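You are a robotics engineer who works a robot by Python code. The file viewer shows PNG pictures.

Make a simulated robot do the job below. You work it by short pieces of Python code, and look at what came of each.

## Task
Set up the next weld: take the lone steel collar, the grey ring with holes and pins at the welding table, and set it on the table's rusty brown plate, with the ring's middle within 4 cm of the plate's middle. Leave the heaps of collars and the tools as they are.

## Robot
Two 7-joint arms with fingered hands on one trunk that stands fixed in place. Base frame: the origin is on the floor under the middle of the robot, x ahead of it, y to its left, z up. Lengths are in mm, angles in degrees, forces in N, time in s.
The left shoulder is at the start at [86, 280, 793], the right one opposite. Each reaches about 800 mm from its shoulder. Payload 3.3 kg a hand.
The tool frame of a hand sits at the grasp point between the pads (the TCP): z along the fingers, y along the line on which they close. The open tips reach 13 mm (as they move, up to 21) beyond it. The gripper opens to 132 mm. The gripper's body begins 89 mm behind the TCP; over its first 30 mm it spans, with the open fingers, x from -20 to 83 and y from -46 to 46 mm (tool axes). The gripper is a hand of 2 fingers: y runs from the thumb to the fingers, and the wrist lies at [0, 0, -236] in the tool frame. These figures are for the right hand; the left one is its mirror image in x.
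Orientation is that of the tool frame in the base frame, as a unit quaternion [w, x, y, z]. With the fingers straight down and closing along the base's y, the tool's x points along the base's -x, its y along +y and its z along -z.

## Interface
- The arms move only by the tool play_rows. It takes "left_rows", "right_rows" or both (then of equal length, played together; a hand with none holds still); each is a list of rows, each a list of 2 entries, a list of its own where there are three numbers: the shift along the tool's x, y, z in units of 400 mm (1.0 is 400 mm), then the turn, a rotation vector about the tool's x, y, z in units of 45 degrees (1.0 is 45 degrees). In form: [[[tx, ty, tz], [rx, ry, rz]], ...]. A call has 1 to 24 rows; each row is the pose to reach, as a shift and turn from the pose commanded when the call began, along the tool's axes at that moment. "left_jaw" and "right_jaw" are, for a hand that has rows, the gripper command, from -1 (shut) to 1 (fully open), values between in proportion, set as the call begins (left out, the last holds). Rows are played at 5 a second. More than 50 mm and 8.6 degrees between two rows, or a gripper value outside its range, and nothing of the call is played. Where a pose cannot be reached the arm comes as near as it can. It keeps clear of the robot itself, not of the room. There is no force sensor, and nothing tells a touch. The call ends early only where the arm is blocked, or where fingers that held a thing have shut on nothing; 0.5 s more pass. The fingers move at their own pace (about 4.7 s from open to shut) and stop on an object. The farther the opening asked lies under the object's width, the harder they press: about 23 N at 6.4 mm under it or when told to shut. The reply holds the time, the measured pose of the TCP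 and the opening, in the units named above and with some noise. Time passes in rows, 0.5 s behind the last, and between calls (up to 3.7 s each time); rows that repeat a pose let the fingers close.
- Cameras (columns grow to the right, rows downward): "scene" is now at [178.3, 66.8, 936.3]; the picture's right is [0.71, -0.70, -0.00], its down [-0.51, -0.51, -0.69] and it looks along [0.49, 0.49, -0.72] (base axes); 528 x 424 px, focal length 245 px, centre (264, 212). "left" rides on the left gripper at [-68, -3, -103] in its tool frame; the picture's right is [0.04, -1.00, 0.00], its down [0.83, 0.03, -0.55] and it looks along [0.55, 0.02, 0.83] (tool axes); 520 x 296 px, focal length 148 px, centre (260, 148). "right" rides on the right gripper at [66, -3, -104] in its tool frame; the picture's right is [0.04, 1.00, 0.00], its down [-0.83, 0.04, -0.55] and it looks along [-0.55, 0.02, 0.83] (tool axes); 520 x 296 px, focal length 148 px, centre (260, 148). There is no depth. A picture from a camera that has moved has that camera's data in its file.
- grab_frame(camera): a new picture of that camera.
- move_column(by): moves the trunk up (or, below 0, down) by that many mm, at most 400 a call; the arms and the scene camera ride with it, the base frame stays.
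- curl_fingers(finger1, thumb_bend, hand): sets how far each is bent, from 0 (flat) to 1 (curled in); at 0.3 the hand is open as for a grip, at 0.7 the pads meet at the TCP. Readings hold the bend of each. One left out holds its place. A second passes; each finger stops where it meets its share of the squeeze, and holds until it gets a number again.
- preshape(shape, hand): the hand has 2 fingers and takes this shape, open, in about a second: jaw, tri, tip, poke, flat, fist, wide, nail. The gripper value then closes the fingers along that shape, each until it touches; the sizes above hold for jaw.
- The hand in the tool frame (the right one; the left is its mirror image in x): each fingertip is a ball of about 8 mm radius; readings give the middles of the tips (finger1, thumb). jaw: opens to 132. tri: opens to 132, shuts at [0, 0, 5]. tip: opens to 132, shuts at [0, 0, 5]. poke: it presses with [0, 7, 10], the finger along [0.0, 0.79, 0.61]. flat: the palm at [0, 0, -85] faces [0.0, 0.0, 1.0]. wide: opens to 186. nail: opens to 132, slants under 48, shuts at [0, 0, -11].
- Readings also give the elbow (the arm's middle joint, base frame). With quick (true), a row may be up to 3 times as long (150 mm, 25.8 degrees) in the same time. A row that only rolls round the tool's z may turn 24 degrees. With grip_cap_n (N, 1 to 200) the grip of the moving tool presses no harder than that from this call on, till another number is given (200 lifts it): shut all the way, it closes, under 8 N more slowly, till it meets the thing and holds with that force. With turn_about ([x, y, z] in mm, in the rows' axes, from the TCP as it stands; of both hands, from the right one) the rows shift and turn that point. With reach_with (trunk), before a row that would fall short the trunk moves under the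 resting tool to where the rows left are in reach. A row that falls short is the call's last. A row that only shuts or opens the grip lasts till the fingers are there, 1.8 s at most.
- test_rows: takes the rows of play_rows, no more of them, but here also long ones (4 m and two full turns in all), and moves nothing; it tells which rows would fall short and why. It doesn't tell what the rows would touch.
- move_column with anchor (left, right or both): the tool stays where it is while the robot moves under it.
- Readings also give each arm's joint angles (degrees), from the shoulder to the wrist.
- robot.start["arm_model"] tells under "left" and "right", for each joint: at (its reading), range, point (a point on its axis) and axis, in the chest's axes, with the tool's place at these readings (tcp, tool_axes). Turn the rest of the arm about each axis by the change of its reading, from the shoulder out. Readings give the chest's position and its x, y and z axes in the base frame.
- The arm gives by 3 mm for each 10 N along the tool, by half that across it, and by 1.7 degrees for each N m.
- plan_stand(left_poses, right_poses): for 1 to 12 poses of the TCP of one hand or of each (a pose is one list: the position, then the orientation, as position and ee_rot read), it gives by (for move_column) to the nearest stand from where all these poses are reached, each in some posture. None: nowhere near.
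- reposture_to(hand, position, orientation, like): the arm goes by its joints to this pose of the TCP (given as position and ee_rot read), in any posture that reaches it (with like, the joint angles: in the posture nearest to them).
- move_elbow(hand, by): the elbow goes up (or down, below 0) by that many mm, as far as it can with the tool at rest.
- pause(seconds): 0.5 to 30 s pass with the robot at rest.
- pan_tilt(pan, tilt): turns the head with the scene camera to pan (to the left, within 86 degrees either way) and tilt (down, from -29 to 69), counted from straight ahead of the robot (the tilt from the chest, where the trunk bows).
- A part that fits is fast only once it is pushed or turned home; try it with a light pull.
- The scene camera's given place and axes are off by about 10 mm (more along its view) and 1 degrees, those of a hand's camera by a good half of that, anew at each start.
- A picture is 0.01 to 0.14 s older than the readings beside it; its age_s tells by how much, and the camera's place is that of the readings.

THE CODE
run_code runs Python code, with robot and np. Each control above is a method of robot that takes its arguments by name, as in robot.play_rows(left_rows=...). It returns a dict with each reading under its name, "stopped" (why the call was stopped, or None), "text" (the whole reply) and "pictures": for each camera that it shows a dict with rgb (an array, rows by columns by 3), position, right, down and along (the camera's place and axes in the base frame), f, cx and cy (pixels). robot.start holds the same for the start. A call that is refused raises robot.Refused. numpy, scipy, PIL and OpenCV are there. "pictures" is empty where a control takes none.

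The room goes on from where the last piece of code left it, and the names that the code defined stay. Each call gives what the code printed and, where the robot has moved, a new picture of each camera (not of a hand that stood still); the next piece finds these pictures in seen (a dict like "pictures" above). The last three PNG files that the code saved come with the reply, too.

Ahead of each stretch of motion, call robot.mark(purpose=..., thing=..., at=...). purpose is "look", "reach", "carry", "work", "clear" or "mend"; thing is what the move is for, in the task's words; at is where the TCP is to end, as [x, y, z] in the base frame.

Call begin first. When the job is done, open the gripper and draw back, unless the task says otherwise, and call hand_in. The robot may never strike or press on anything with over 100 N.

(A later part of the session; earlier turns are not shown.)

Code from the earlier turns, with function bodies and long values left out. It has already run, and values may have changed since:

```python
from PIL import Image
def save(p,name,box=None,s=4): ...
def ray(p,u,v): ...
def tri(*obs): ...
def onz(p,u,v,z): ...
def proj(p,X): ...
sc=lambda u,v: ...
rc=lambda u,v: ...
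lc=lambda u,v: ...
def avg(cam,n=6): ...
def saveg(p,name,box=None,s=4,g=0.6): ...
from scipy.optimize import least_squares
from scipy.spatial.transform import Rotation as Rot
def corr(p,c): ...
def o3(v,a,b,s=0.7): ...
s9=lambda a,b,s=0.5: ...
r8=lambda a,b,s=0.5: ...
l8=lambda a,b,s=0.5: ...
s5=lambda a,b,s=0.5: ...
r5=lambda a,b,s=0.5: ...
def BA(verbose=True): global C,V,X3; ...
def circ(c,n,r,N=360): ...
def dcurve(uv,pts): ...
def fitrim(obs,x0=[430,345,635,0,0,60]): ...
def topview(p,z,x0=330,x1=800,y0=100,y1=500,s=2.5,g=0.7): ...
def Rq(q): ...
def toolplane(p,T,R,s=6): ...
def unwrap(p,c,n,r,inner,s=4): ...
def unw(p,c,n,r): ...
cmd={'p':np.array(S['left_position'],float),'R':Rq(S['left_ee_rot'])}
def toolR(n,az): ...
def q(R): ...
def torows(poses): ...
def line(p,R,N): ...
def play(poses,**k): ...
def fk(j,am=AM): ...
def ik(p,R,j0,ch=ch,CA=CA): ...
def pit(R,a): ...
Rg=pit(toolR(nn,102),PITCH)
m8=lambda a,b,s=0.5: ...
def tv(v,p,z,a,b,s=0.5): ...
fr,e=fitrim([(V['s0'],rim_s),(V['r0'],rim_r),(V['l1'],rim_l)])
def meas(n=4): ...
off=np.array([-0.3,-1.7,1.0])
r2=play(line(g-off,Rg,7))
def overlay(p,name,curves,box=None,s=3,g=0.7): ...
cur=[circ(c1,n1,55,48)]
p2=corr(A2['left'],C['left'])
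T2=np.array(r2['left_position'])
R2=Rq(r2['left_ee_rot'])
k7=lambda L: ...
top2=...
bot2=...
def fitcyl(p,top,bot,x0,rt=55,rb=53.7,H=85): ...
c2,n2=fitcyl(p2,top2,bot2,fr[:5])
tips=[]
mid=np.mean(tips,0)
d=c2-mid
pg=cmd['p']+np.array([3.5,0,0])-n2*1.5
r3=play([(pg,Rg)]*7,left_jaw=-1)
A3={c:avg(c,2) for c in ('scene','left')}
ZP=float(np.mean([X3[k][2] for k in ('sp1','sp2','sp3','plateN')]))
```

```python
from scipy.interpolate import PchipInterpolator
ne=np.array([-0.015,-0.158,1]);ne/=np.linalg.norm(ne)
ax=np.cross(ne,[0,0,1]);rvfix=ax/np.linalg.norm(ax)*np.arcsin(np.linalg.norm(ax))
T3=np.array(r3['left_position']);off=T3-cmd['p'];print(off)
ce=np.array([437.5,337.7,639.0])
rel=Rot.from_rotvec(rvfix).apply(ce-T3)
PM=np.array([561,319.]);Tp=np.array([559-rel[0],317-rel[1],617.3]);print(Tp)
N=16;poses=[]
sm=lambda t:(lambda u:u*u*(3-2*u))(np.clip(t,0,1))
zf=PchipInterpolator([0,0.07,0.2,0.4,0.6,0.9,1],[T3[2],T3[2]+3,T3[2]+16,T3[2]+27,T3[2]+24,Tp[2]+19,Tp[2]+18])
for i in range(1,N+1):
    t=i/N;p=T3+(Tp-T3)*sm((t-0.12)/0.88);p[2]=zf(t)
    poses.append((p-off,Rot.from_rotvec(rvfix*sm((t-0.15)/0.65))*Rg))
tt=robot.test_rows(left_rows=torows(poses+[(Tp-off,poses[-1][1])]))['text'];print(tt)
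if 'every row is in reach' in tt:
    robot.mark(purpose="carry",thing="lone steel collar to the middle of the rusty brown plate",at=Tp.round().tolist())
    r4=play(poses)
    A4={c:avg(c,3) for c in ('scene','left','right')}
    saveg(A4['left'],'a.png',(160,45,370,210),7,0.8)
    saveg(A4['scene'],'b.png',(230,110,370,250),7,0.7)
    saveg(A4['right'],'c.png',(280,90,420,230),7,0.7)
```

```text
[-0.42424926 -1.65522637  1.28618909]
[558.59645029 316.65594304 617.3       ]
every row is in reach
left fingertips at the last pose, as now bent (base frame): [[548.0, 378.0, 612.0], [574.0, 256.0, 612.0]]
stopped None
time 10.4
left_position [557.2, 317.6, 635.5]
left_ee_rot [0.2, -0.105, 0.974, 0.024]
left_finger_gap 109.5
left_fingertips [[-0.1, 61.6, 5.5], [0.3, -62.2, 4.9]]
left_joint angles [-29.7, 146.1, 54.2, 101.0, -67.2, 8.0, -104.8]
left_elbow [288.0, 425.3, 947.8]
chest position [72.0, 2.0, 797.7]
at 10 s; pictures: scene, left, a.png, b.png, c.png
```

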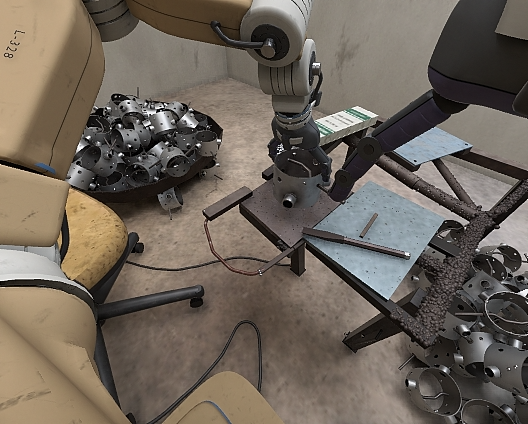

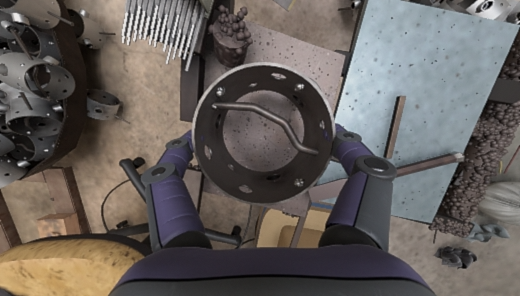

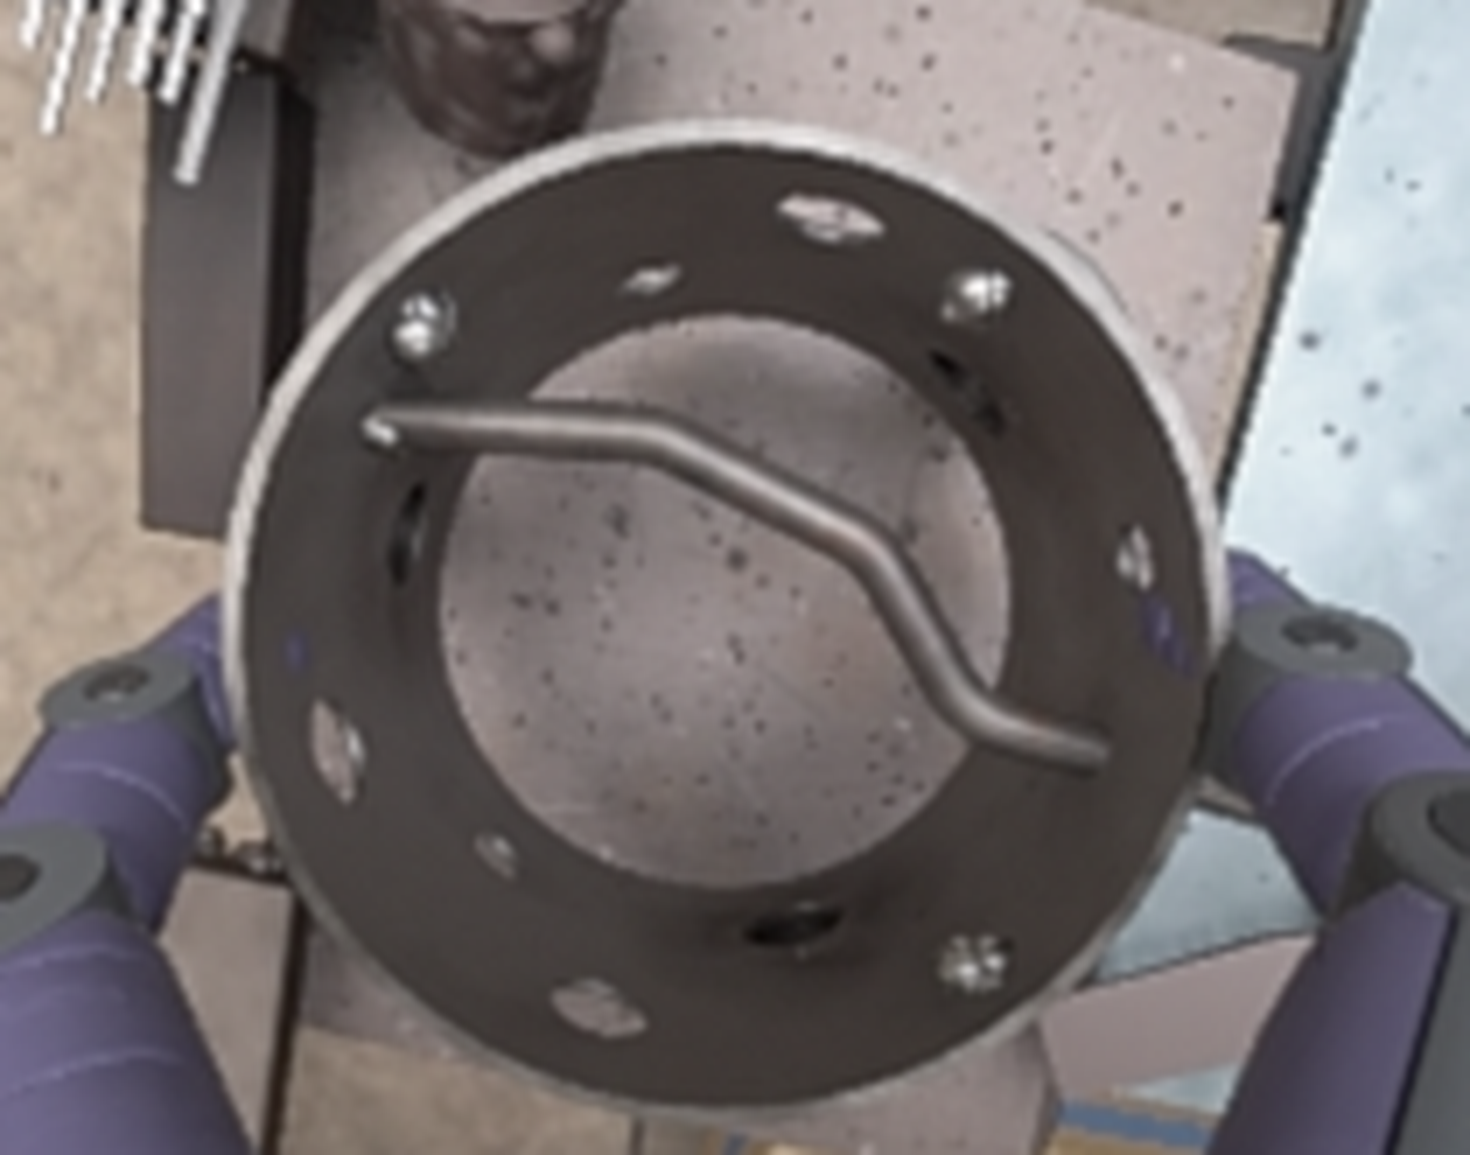

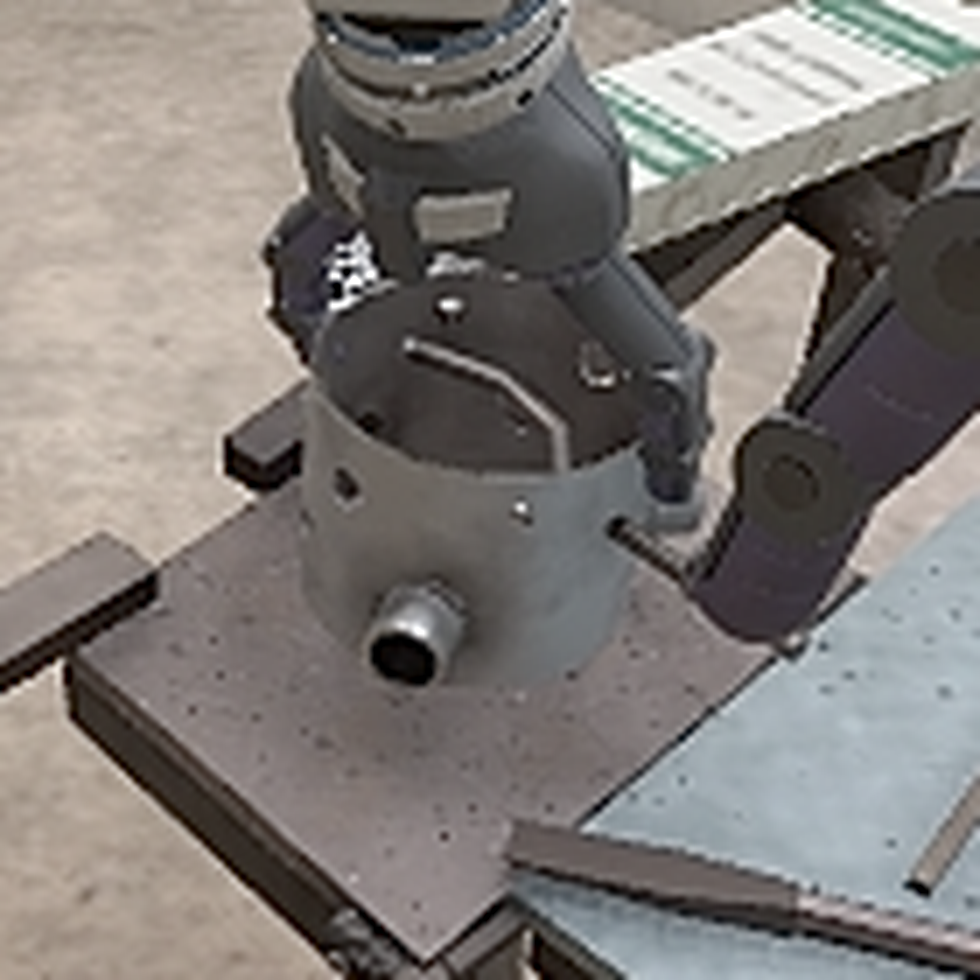

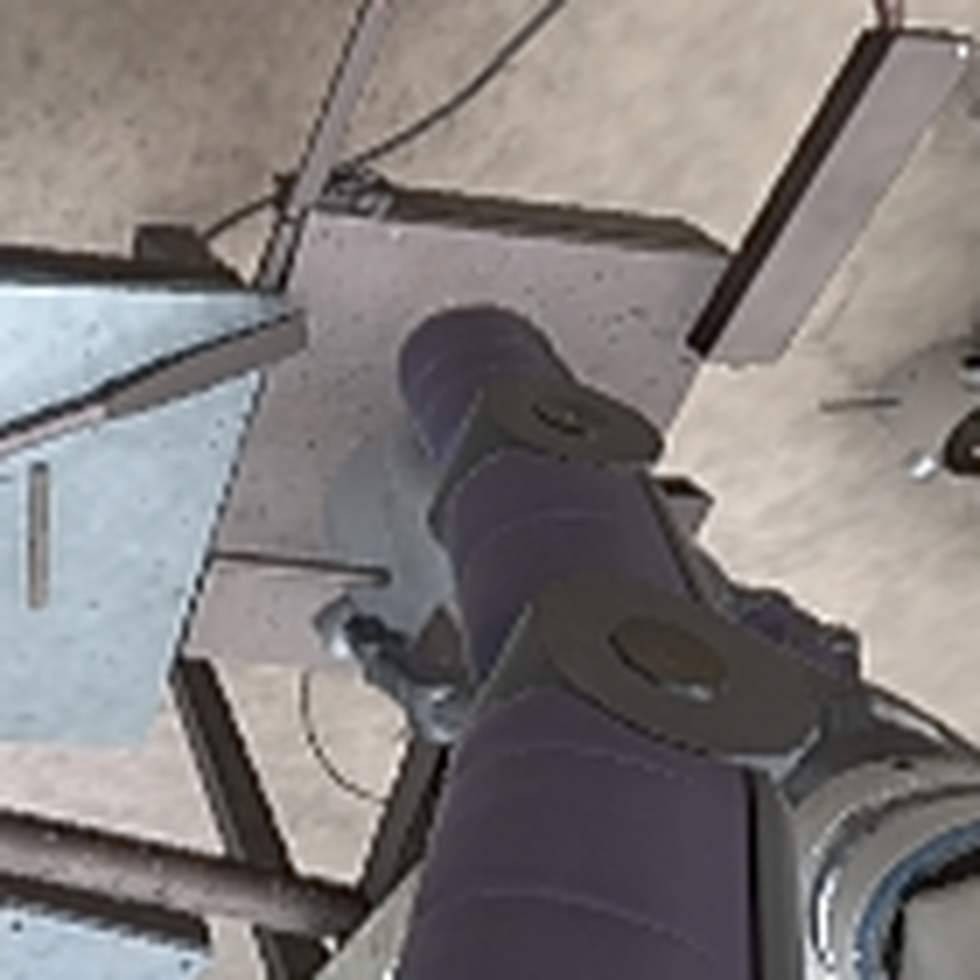

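```python
p4=corr(A4['left'],C['left'])
top4=k7([(730,129),(860,146),(980,200),(1085,290),(1160,395),(1205,510),(1218,610),(1197,770),(1135,895),(1045,995),(925,1072),(780,1110),(640,1107),(500,1060),(385,975),(295,865),(245,735),(234,610),(255,480),(315,350),(410,240),(530,165),(630,137)])
bot4=k7([(730,313),(820,328),(900,374),(968,450),(1003,535),(1011,620),(960,760),(885,840),(795,880),(695,887),(600,860),(520,800),(462,715),(440,600),(460,490),(540,387),(640,328)])
c4,n4=fitcyl(p4,top4,bot4,[558,317,652,0,0])
Image.fromarray(np.hstack([topview(p,ZP,400,750,150,500,2) for p in (p4,corr(A4['scene'],C['scene']))])).save('a.png')
```

```text
[559.495 318.587 647.569   0.016   0.004  80.323] 0.2603602665779147
at 10 s; pictures: a.png
```

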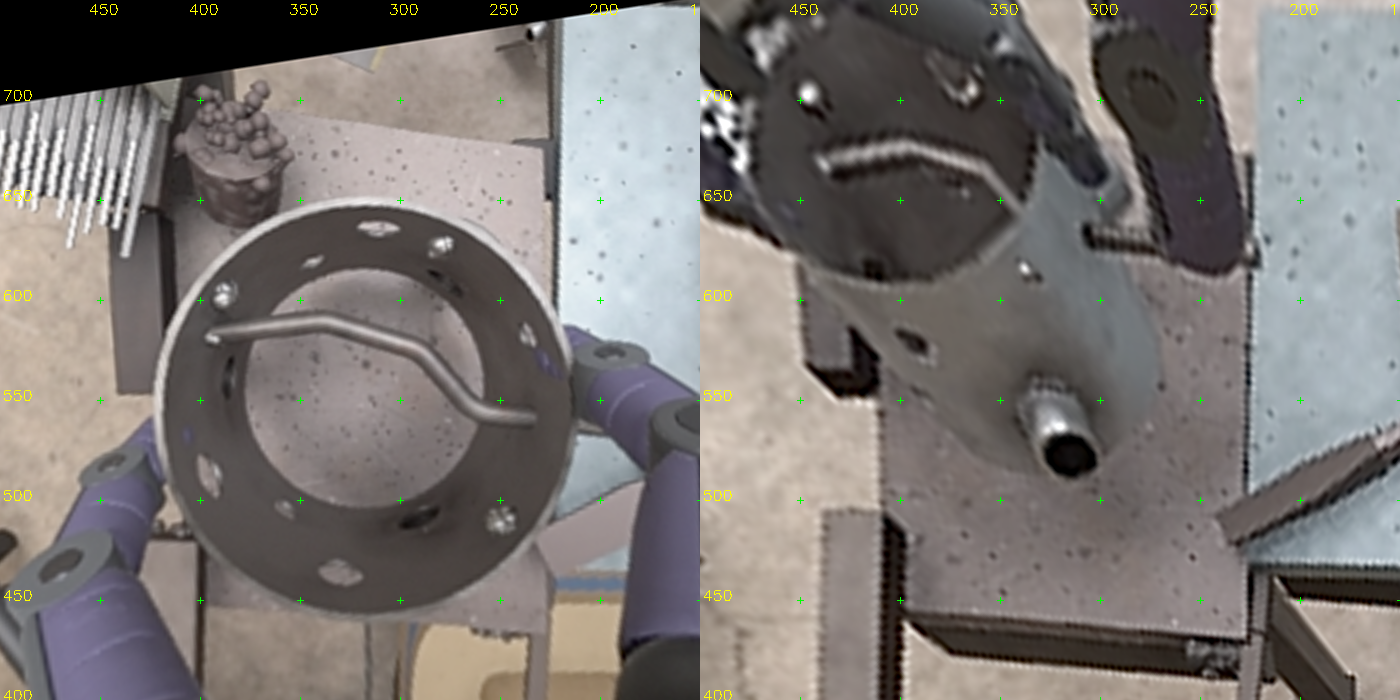

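```python
robot.mark(purpose="carry",thing="lone steel collar onto the rusty brown plate",at=[559,317,616])
r5=play(line(cmd['p']+[1,0,-20],cmd['R'],6))
A5={c:avg(c,3) for c in ('scene','left')}
saveg(A5['left'],'a.png',(160,45,370,210),7,0.8)
saveg(A5['scene'],'b.png',(230,110,370,250),7,0.7)
p5=corr(A5['left'],C['left']);print(A4['left']['position'],A5['left']['position'])
ims=[]
for p in (p5,corr(A5['scene'],C['scene'])):
    ims.append(topview(p,ZP,470,670,220,420,4))
Image.fromarray(np.hstack(ims)).save('c.png')
```

```text
stopped None
time 11.9
left_position [559.0, 316.4, 617.3]
left_ee_rot [0.204, -0.105, 0.973, 0.025]
left_finger_gap 109.5
left_fingertips [[-0.1, 61.6, 5.5], [0.3, -62.2, 4.9]]
left_joint angles [-31.7, 145.9, 53.2, 102.0, -65.3, 5.4, -103.8]
left_elbow [293.2, 427.2, 943.9]
chest position [71.5, 1.7, 798.0]
[580.8 318.5 756. ] [581.7 317.2 739.7]
at 12 s; pictures: scene, left, a.png, b.png, c.png
```

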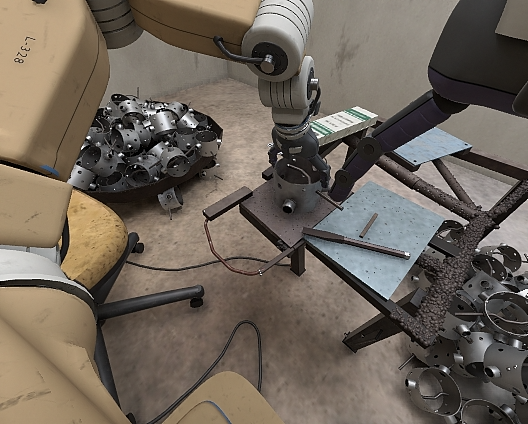

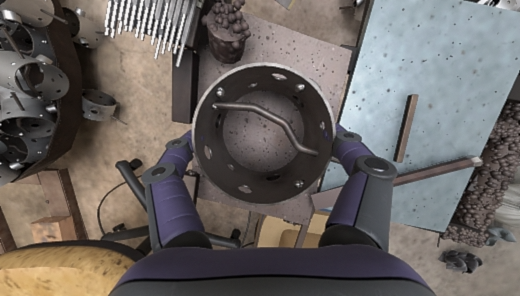

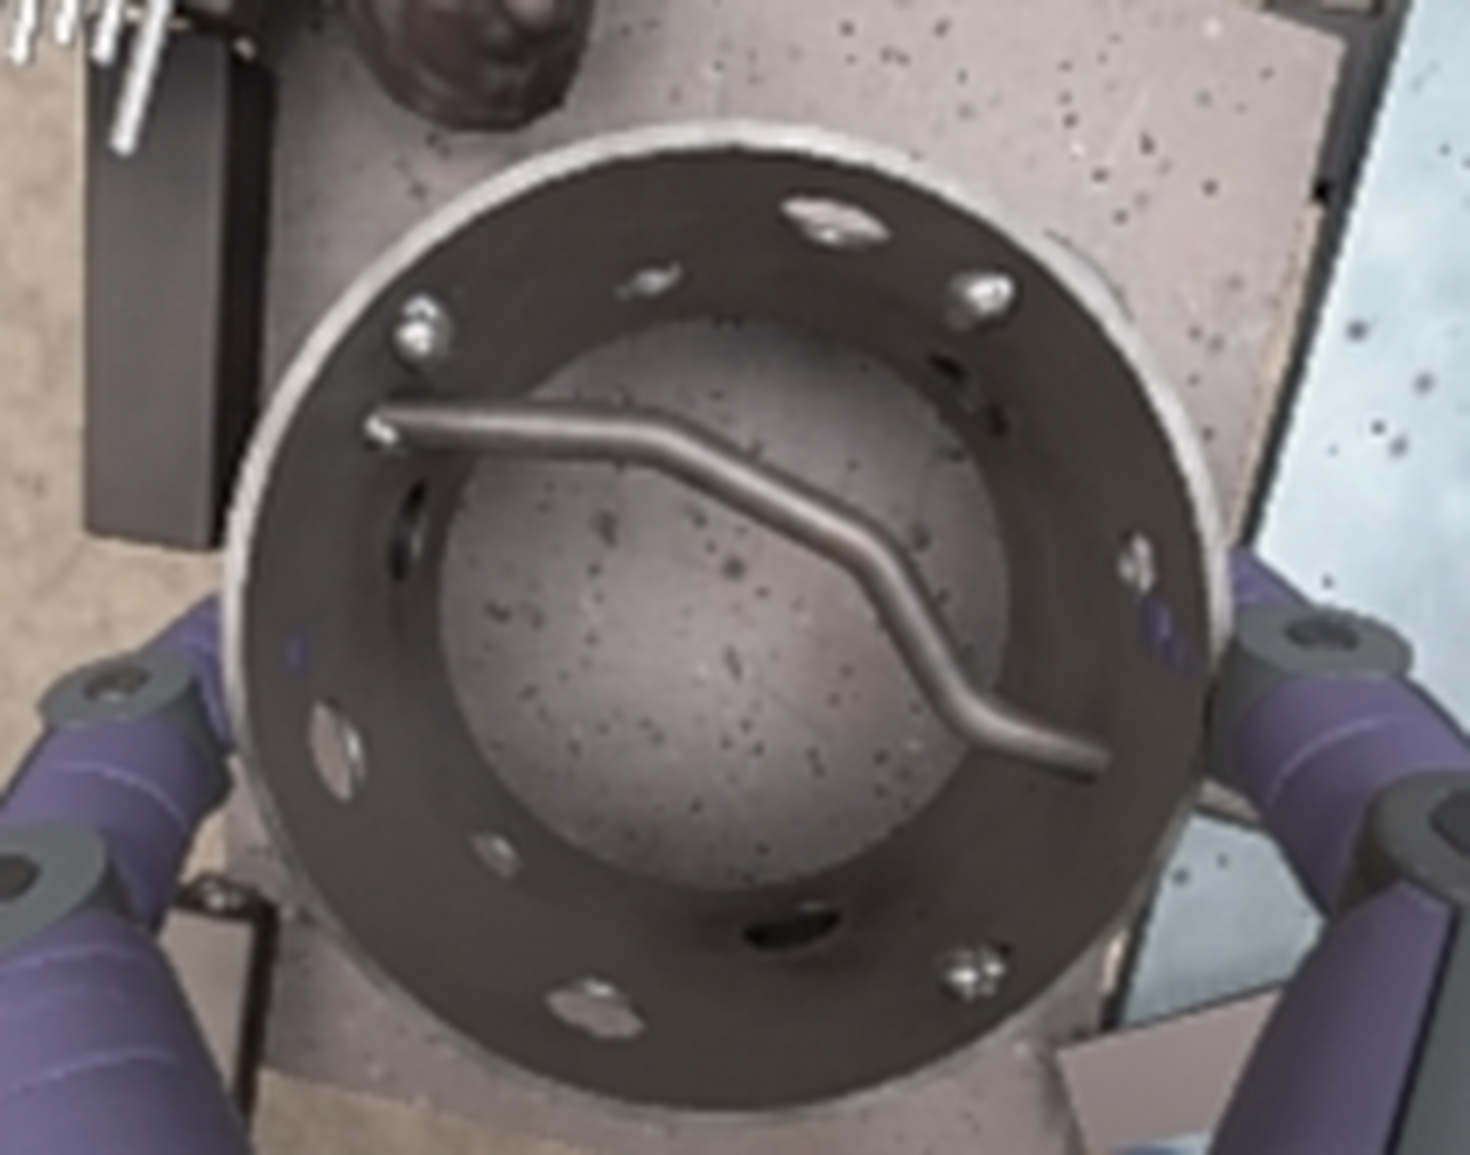

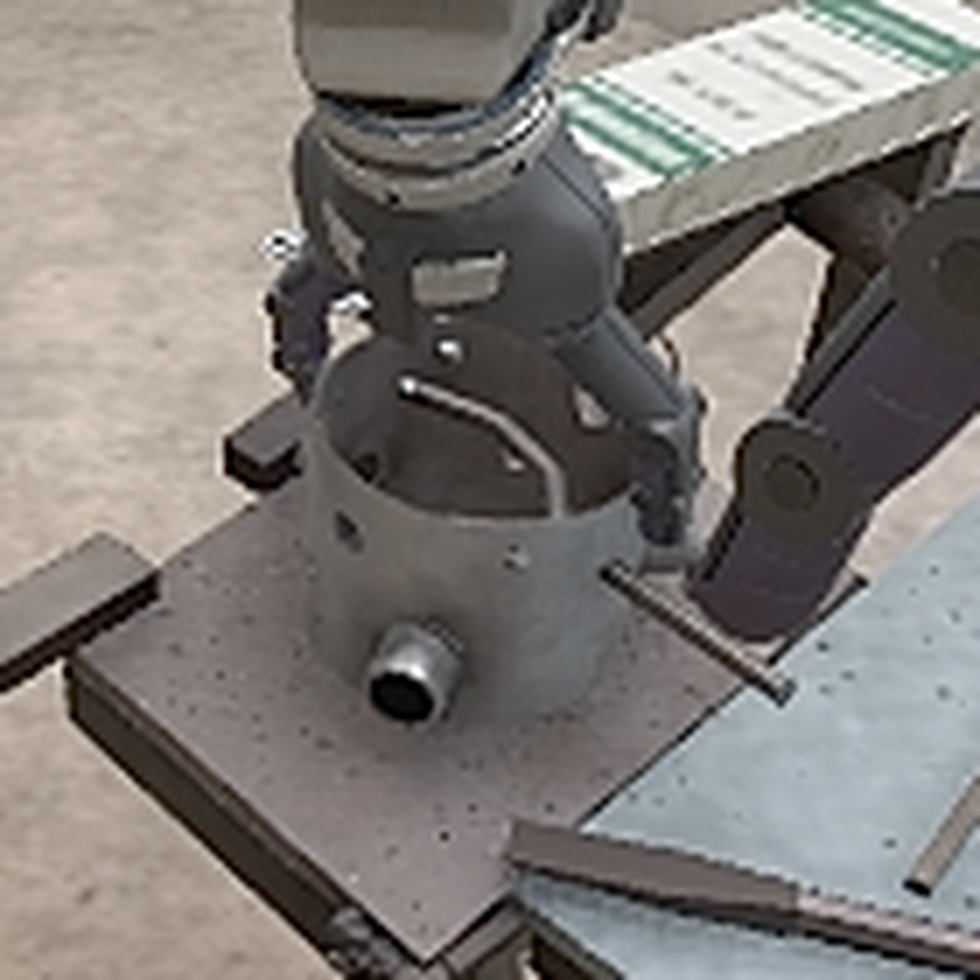

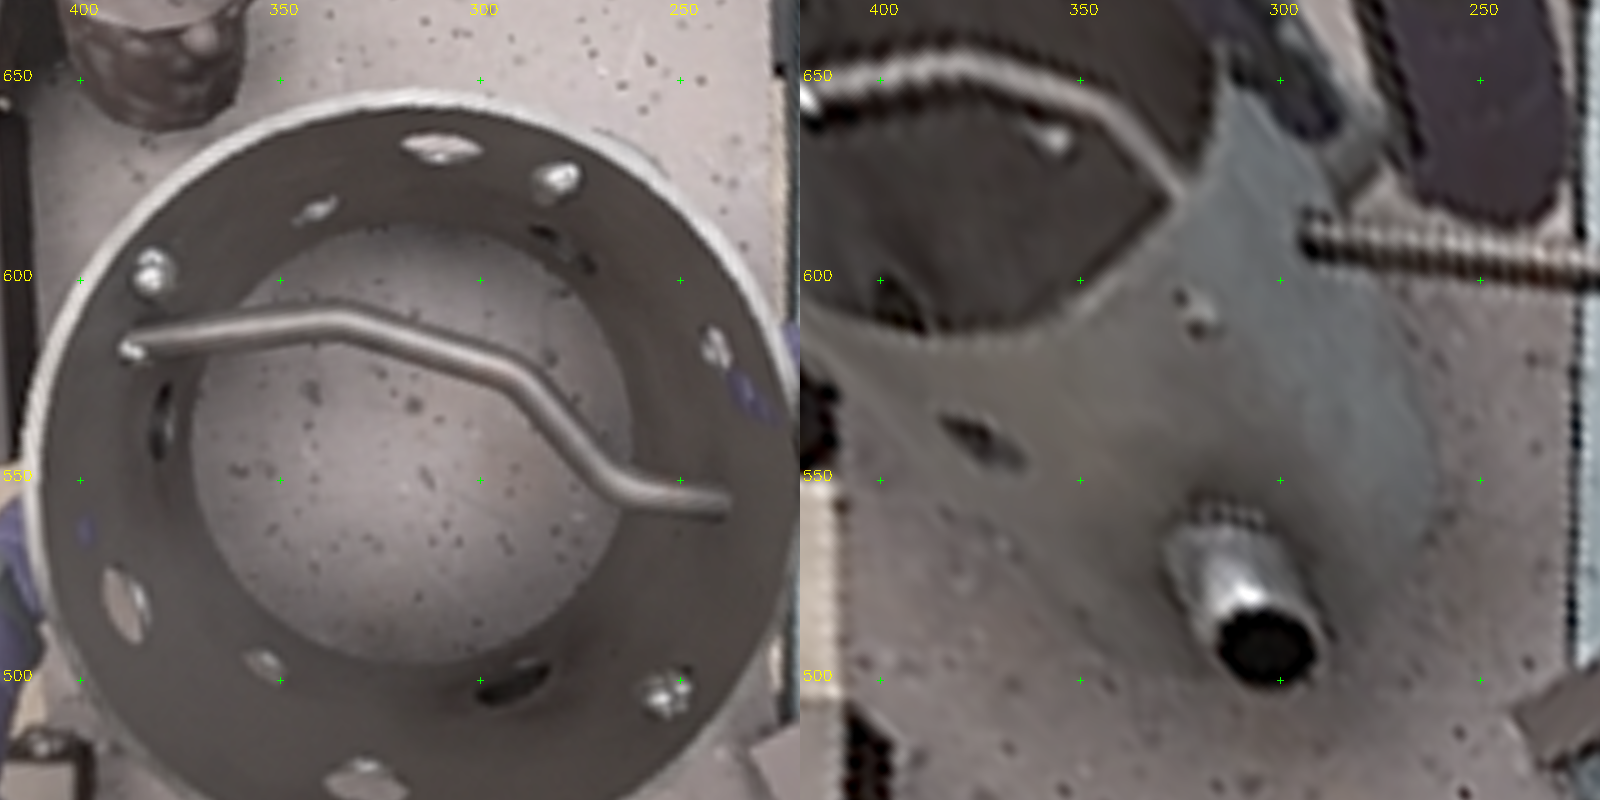

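```python
back=cmd['p']-cmd['R'].apply([0,0,1])*125
ps=line(back,cmd['R'],8)
tt=robot.test_rows(left_rows=torows(ps))['text'];print(tt,back)
if 'every row is in reach' in tt:
    robot.mark(purpose="clear",thing="lone steel collar",at=(back+off).round().tolist())
    r6=play([(cmd['p'],cmd['R'])],left_jaw=1)
    if r6['left_finger_gap']>126:
        r7=play(ps)
    A7={c:avg(c,3) for c in ('scene','left')}
    saveg(A7['scene'],'b.png',(180,90,460,320),5,0.7)
    p7=corr(A7['left'],C['left'])
    Image.fromarray(np.hstack([topview(p,ZP,400,750,100,500,2) for p in (p7,corr(A7['scene'],C['scene']))])).save('a.png')
```

```text
every row is in reach
left fingertips at the last pose, as now bent (base frame): [[500.0, 367.0, 725.0], [526.0, 245.0, 725.0]] [511.2824901  306.9030529  728.55394282]
stopped None
time 13.2
left_position [560.0, 317.6, 616.0]
left_ee_rot [0.203, -0.105, 0.973, 0.025]
left_finger_gap 131.9
left_fingertips [[0.1, 73.1, 4.6], [-0.5, -75.0, 4.5]]
left_joint angles [-32.0, 146.0, 53.1, 101.8, -65.2, 5.4, -103.9]
left_elbow [292.2, 425.6, 937.8]
chest position [71.5, 1.7, 797.8]
stopped None
time 15.2
left_position [510.5, 306.3, 730.6]
left_ee_rot [0.202, -0.105, 0.973, 0.024]
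left_finger_gap 131.3
left_fingertips [[0.1, 73.1, 4.6], [0.0, -74.5, 5.2]]
left_joint angles [-14.9, 146.4, 58.3, 105.3, -76.4, 20.9, -102.9]
left_elbow [240.9, 422.0, 996.4]
chest position [70.9, 1.2, 798.4]
at 15 s; pictures: scene, left, b.png, a.png
```

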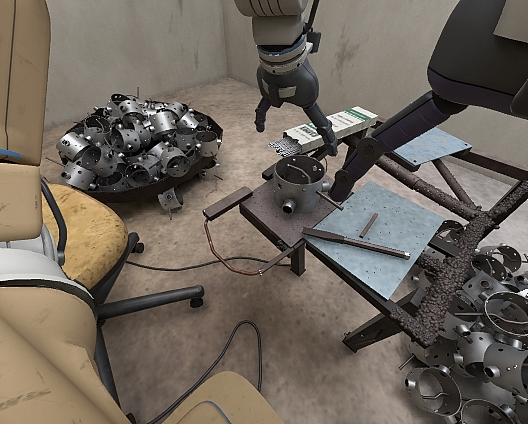

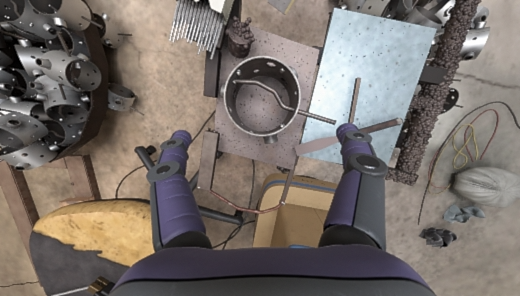

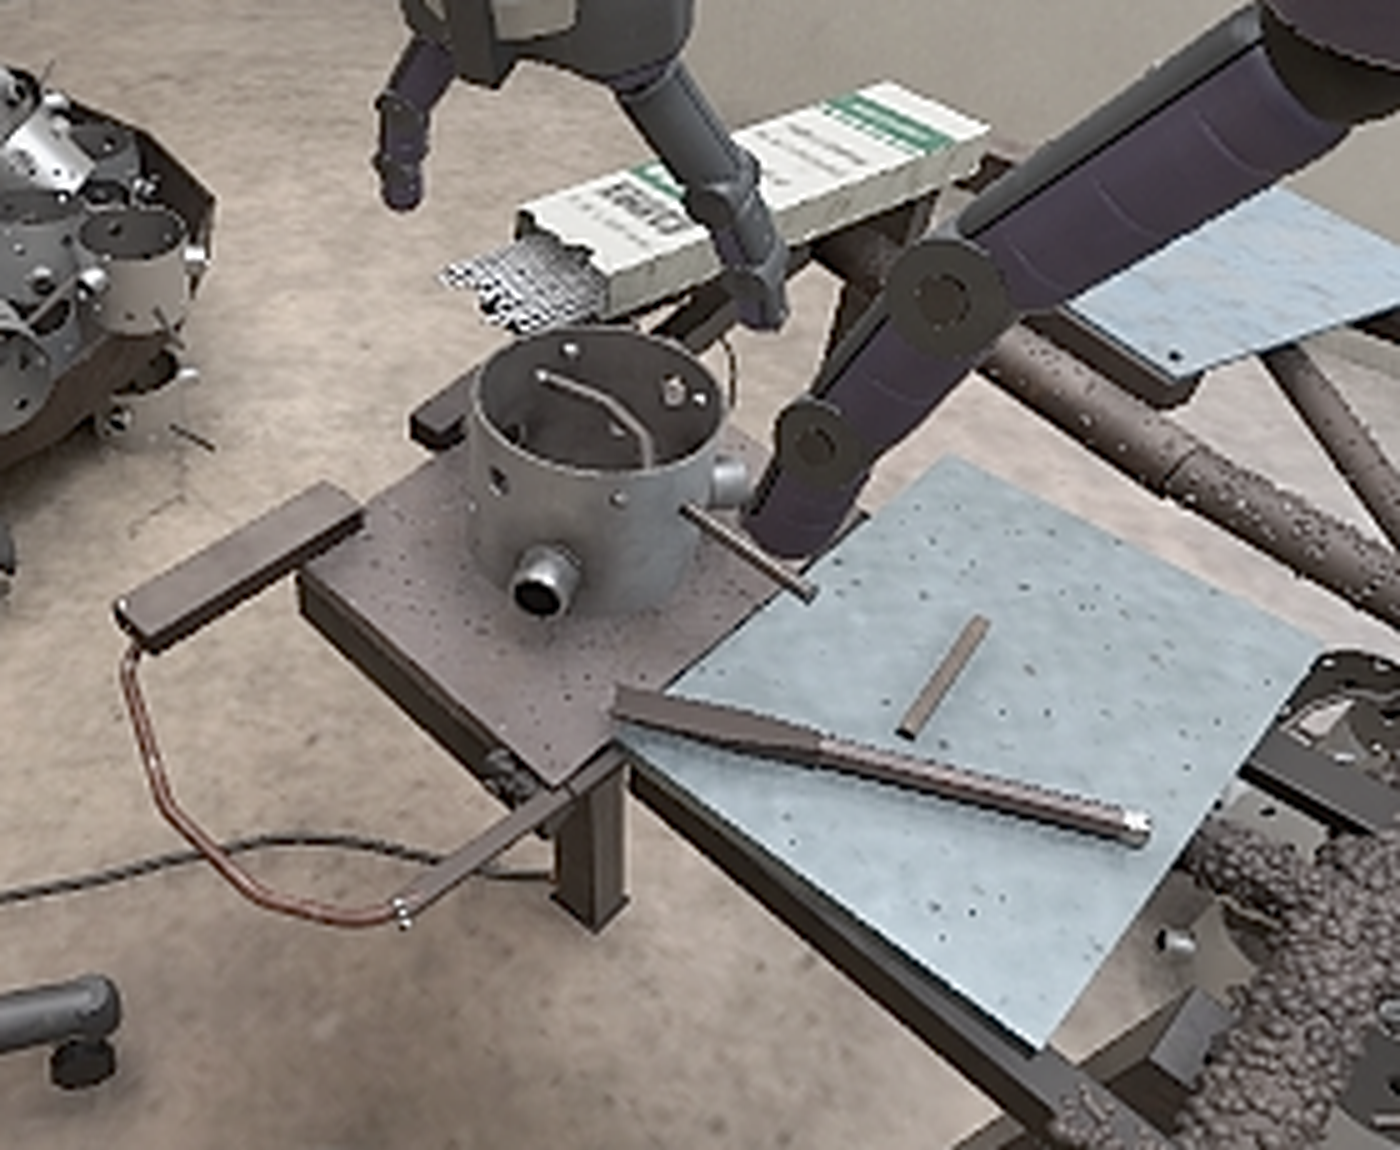

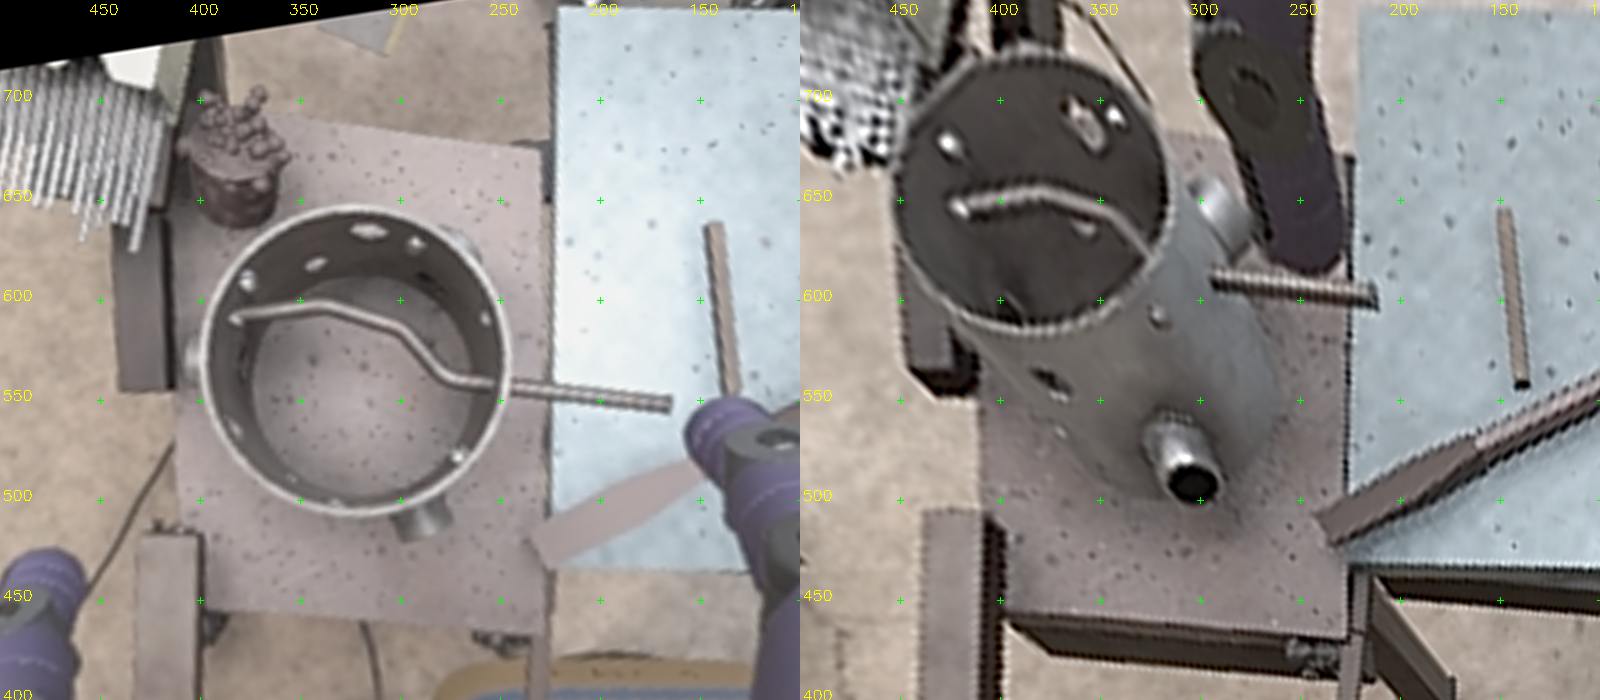

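Request:
hand_in()

```text
Handed in.
```

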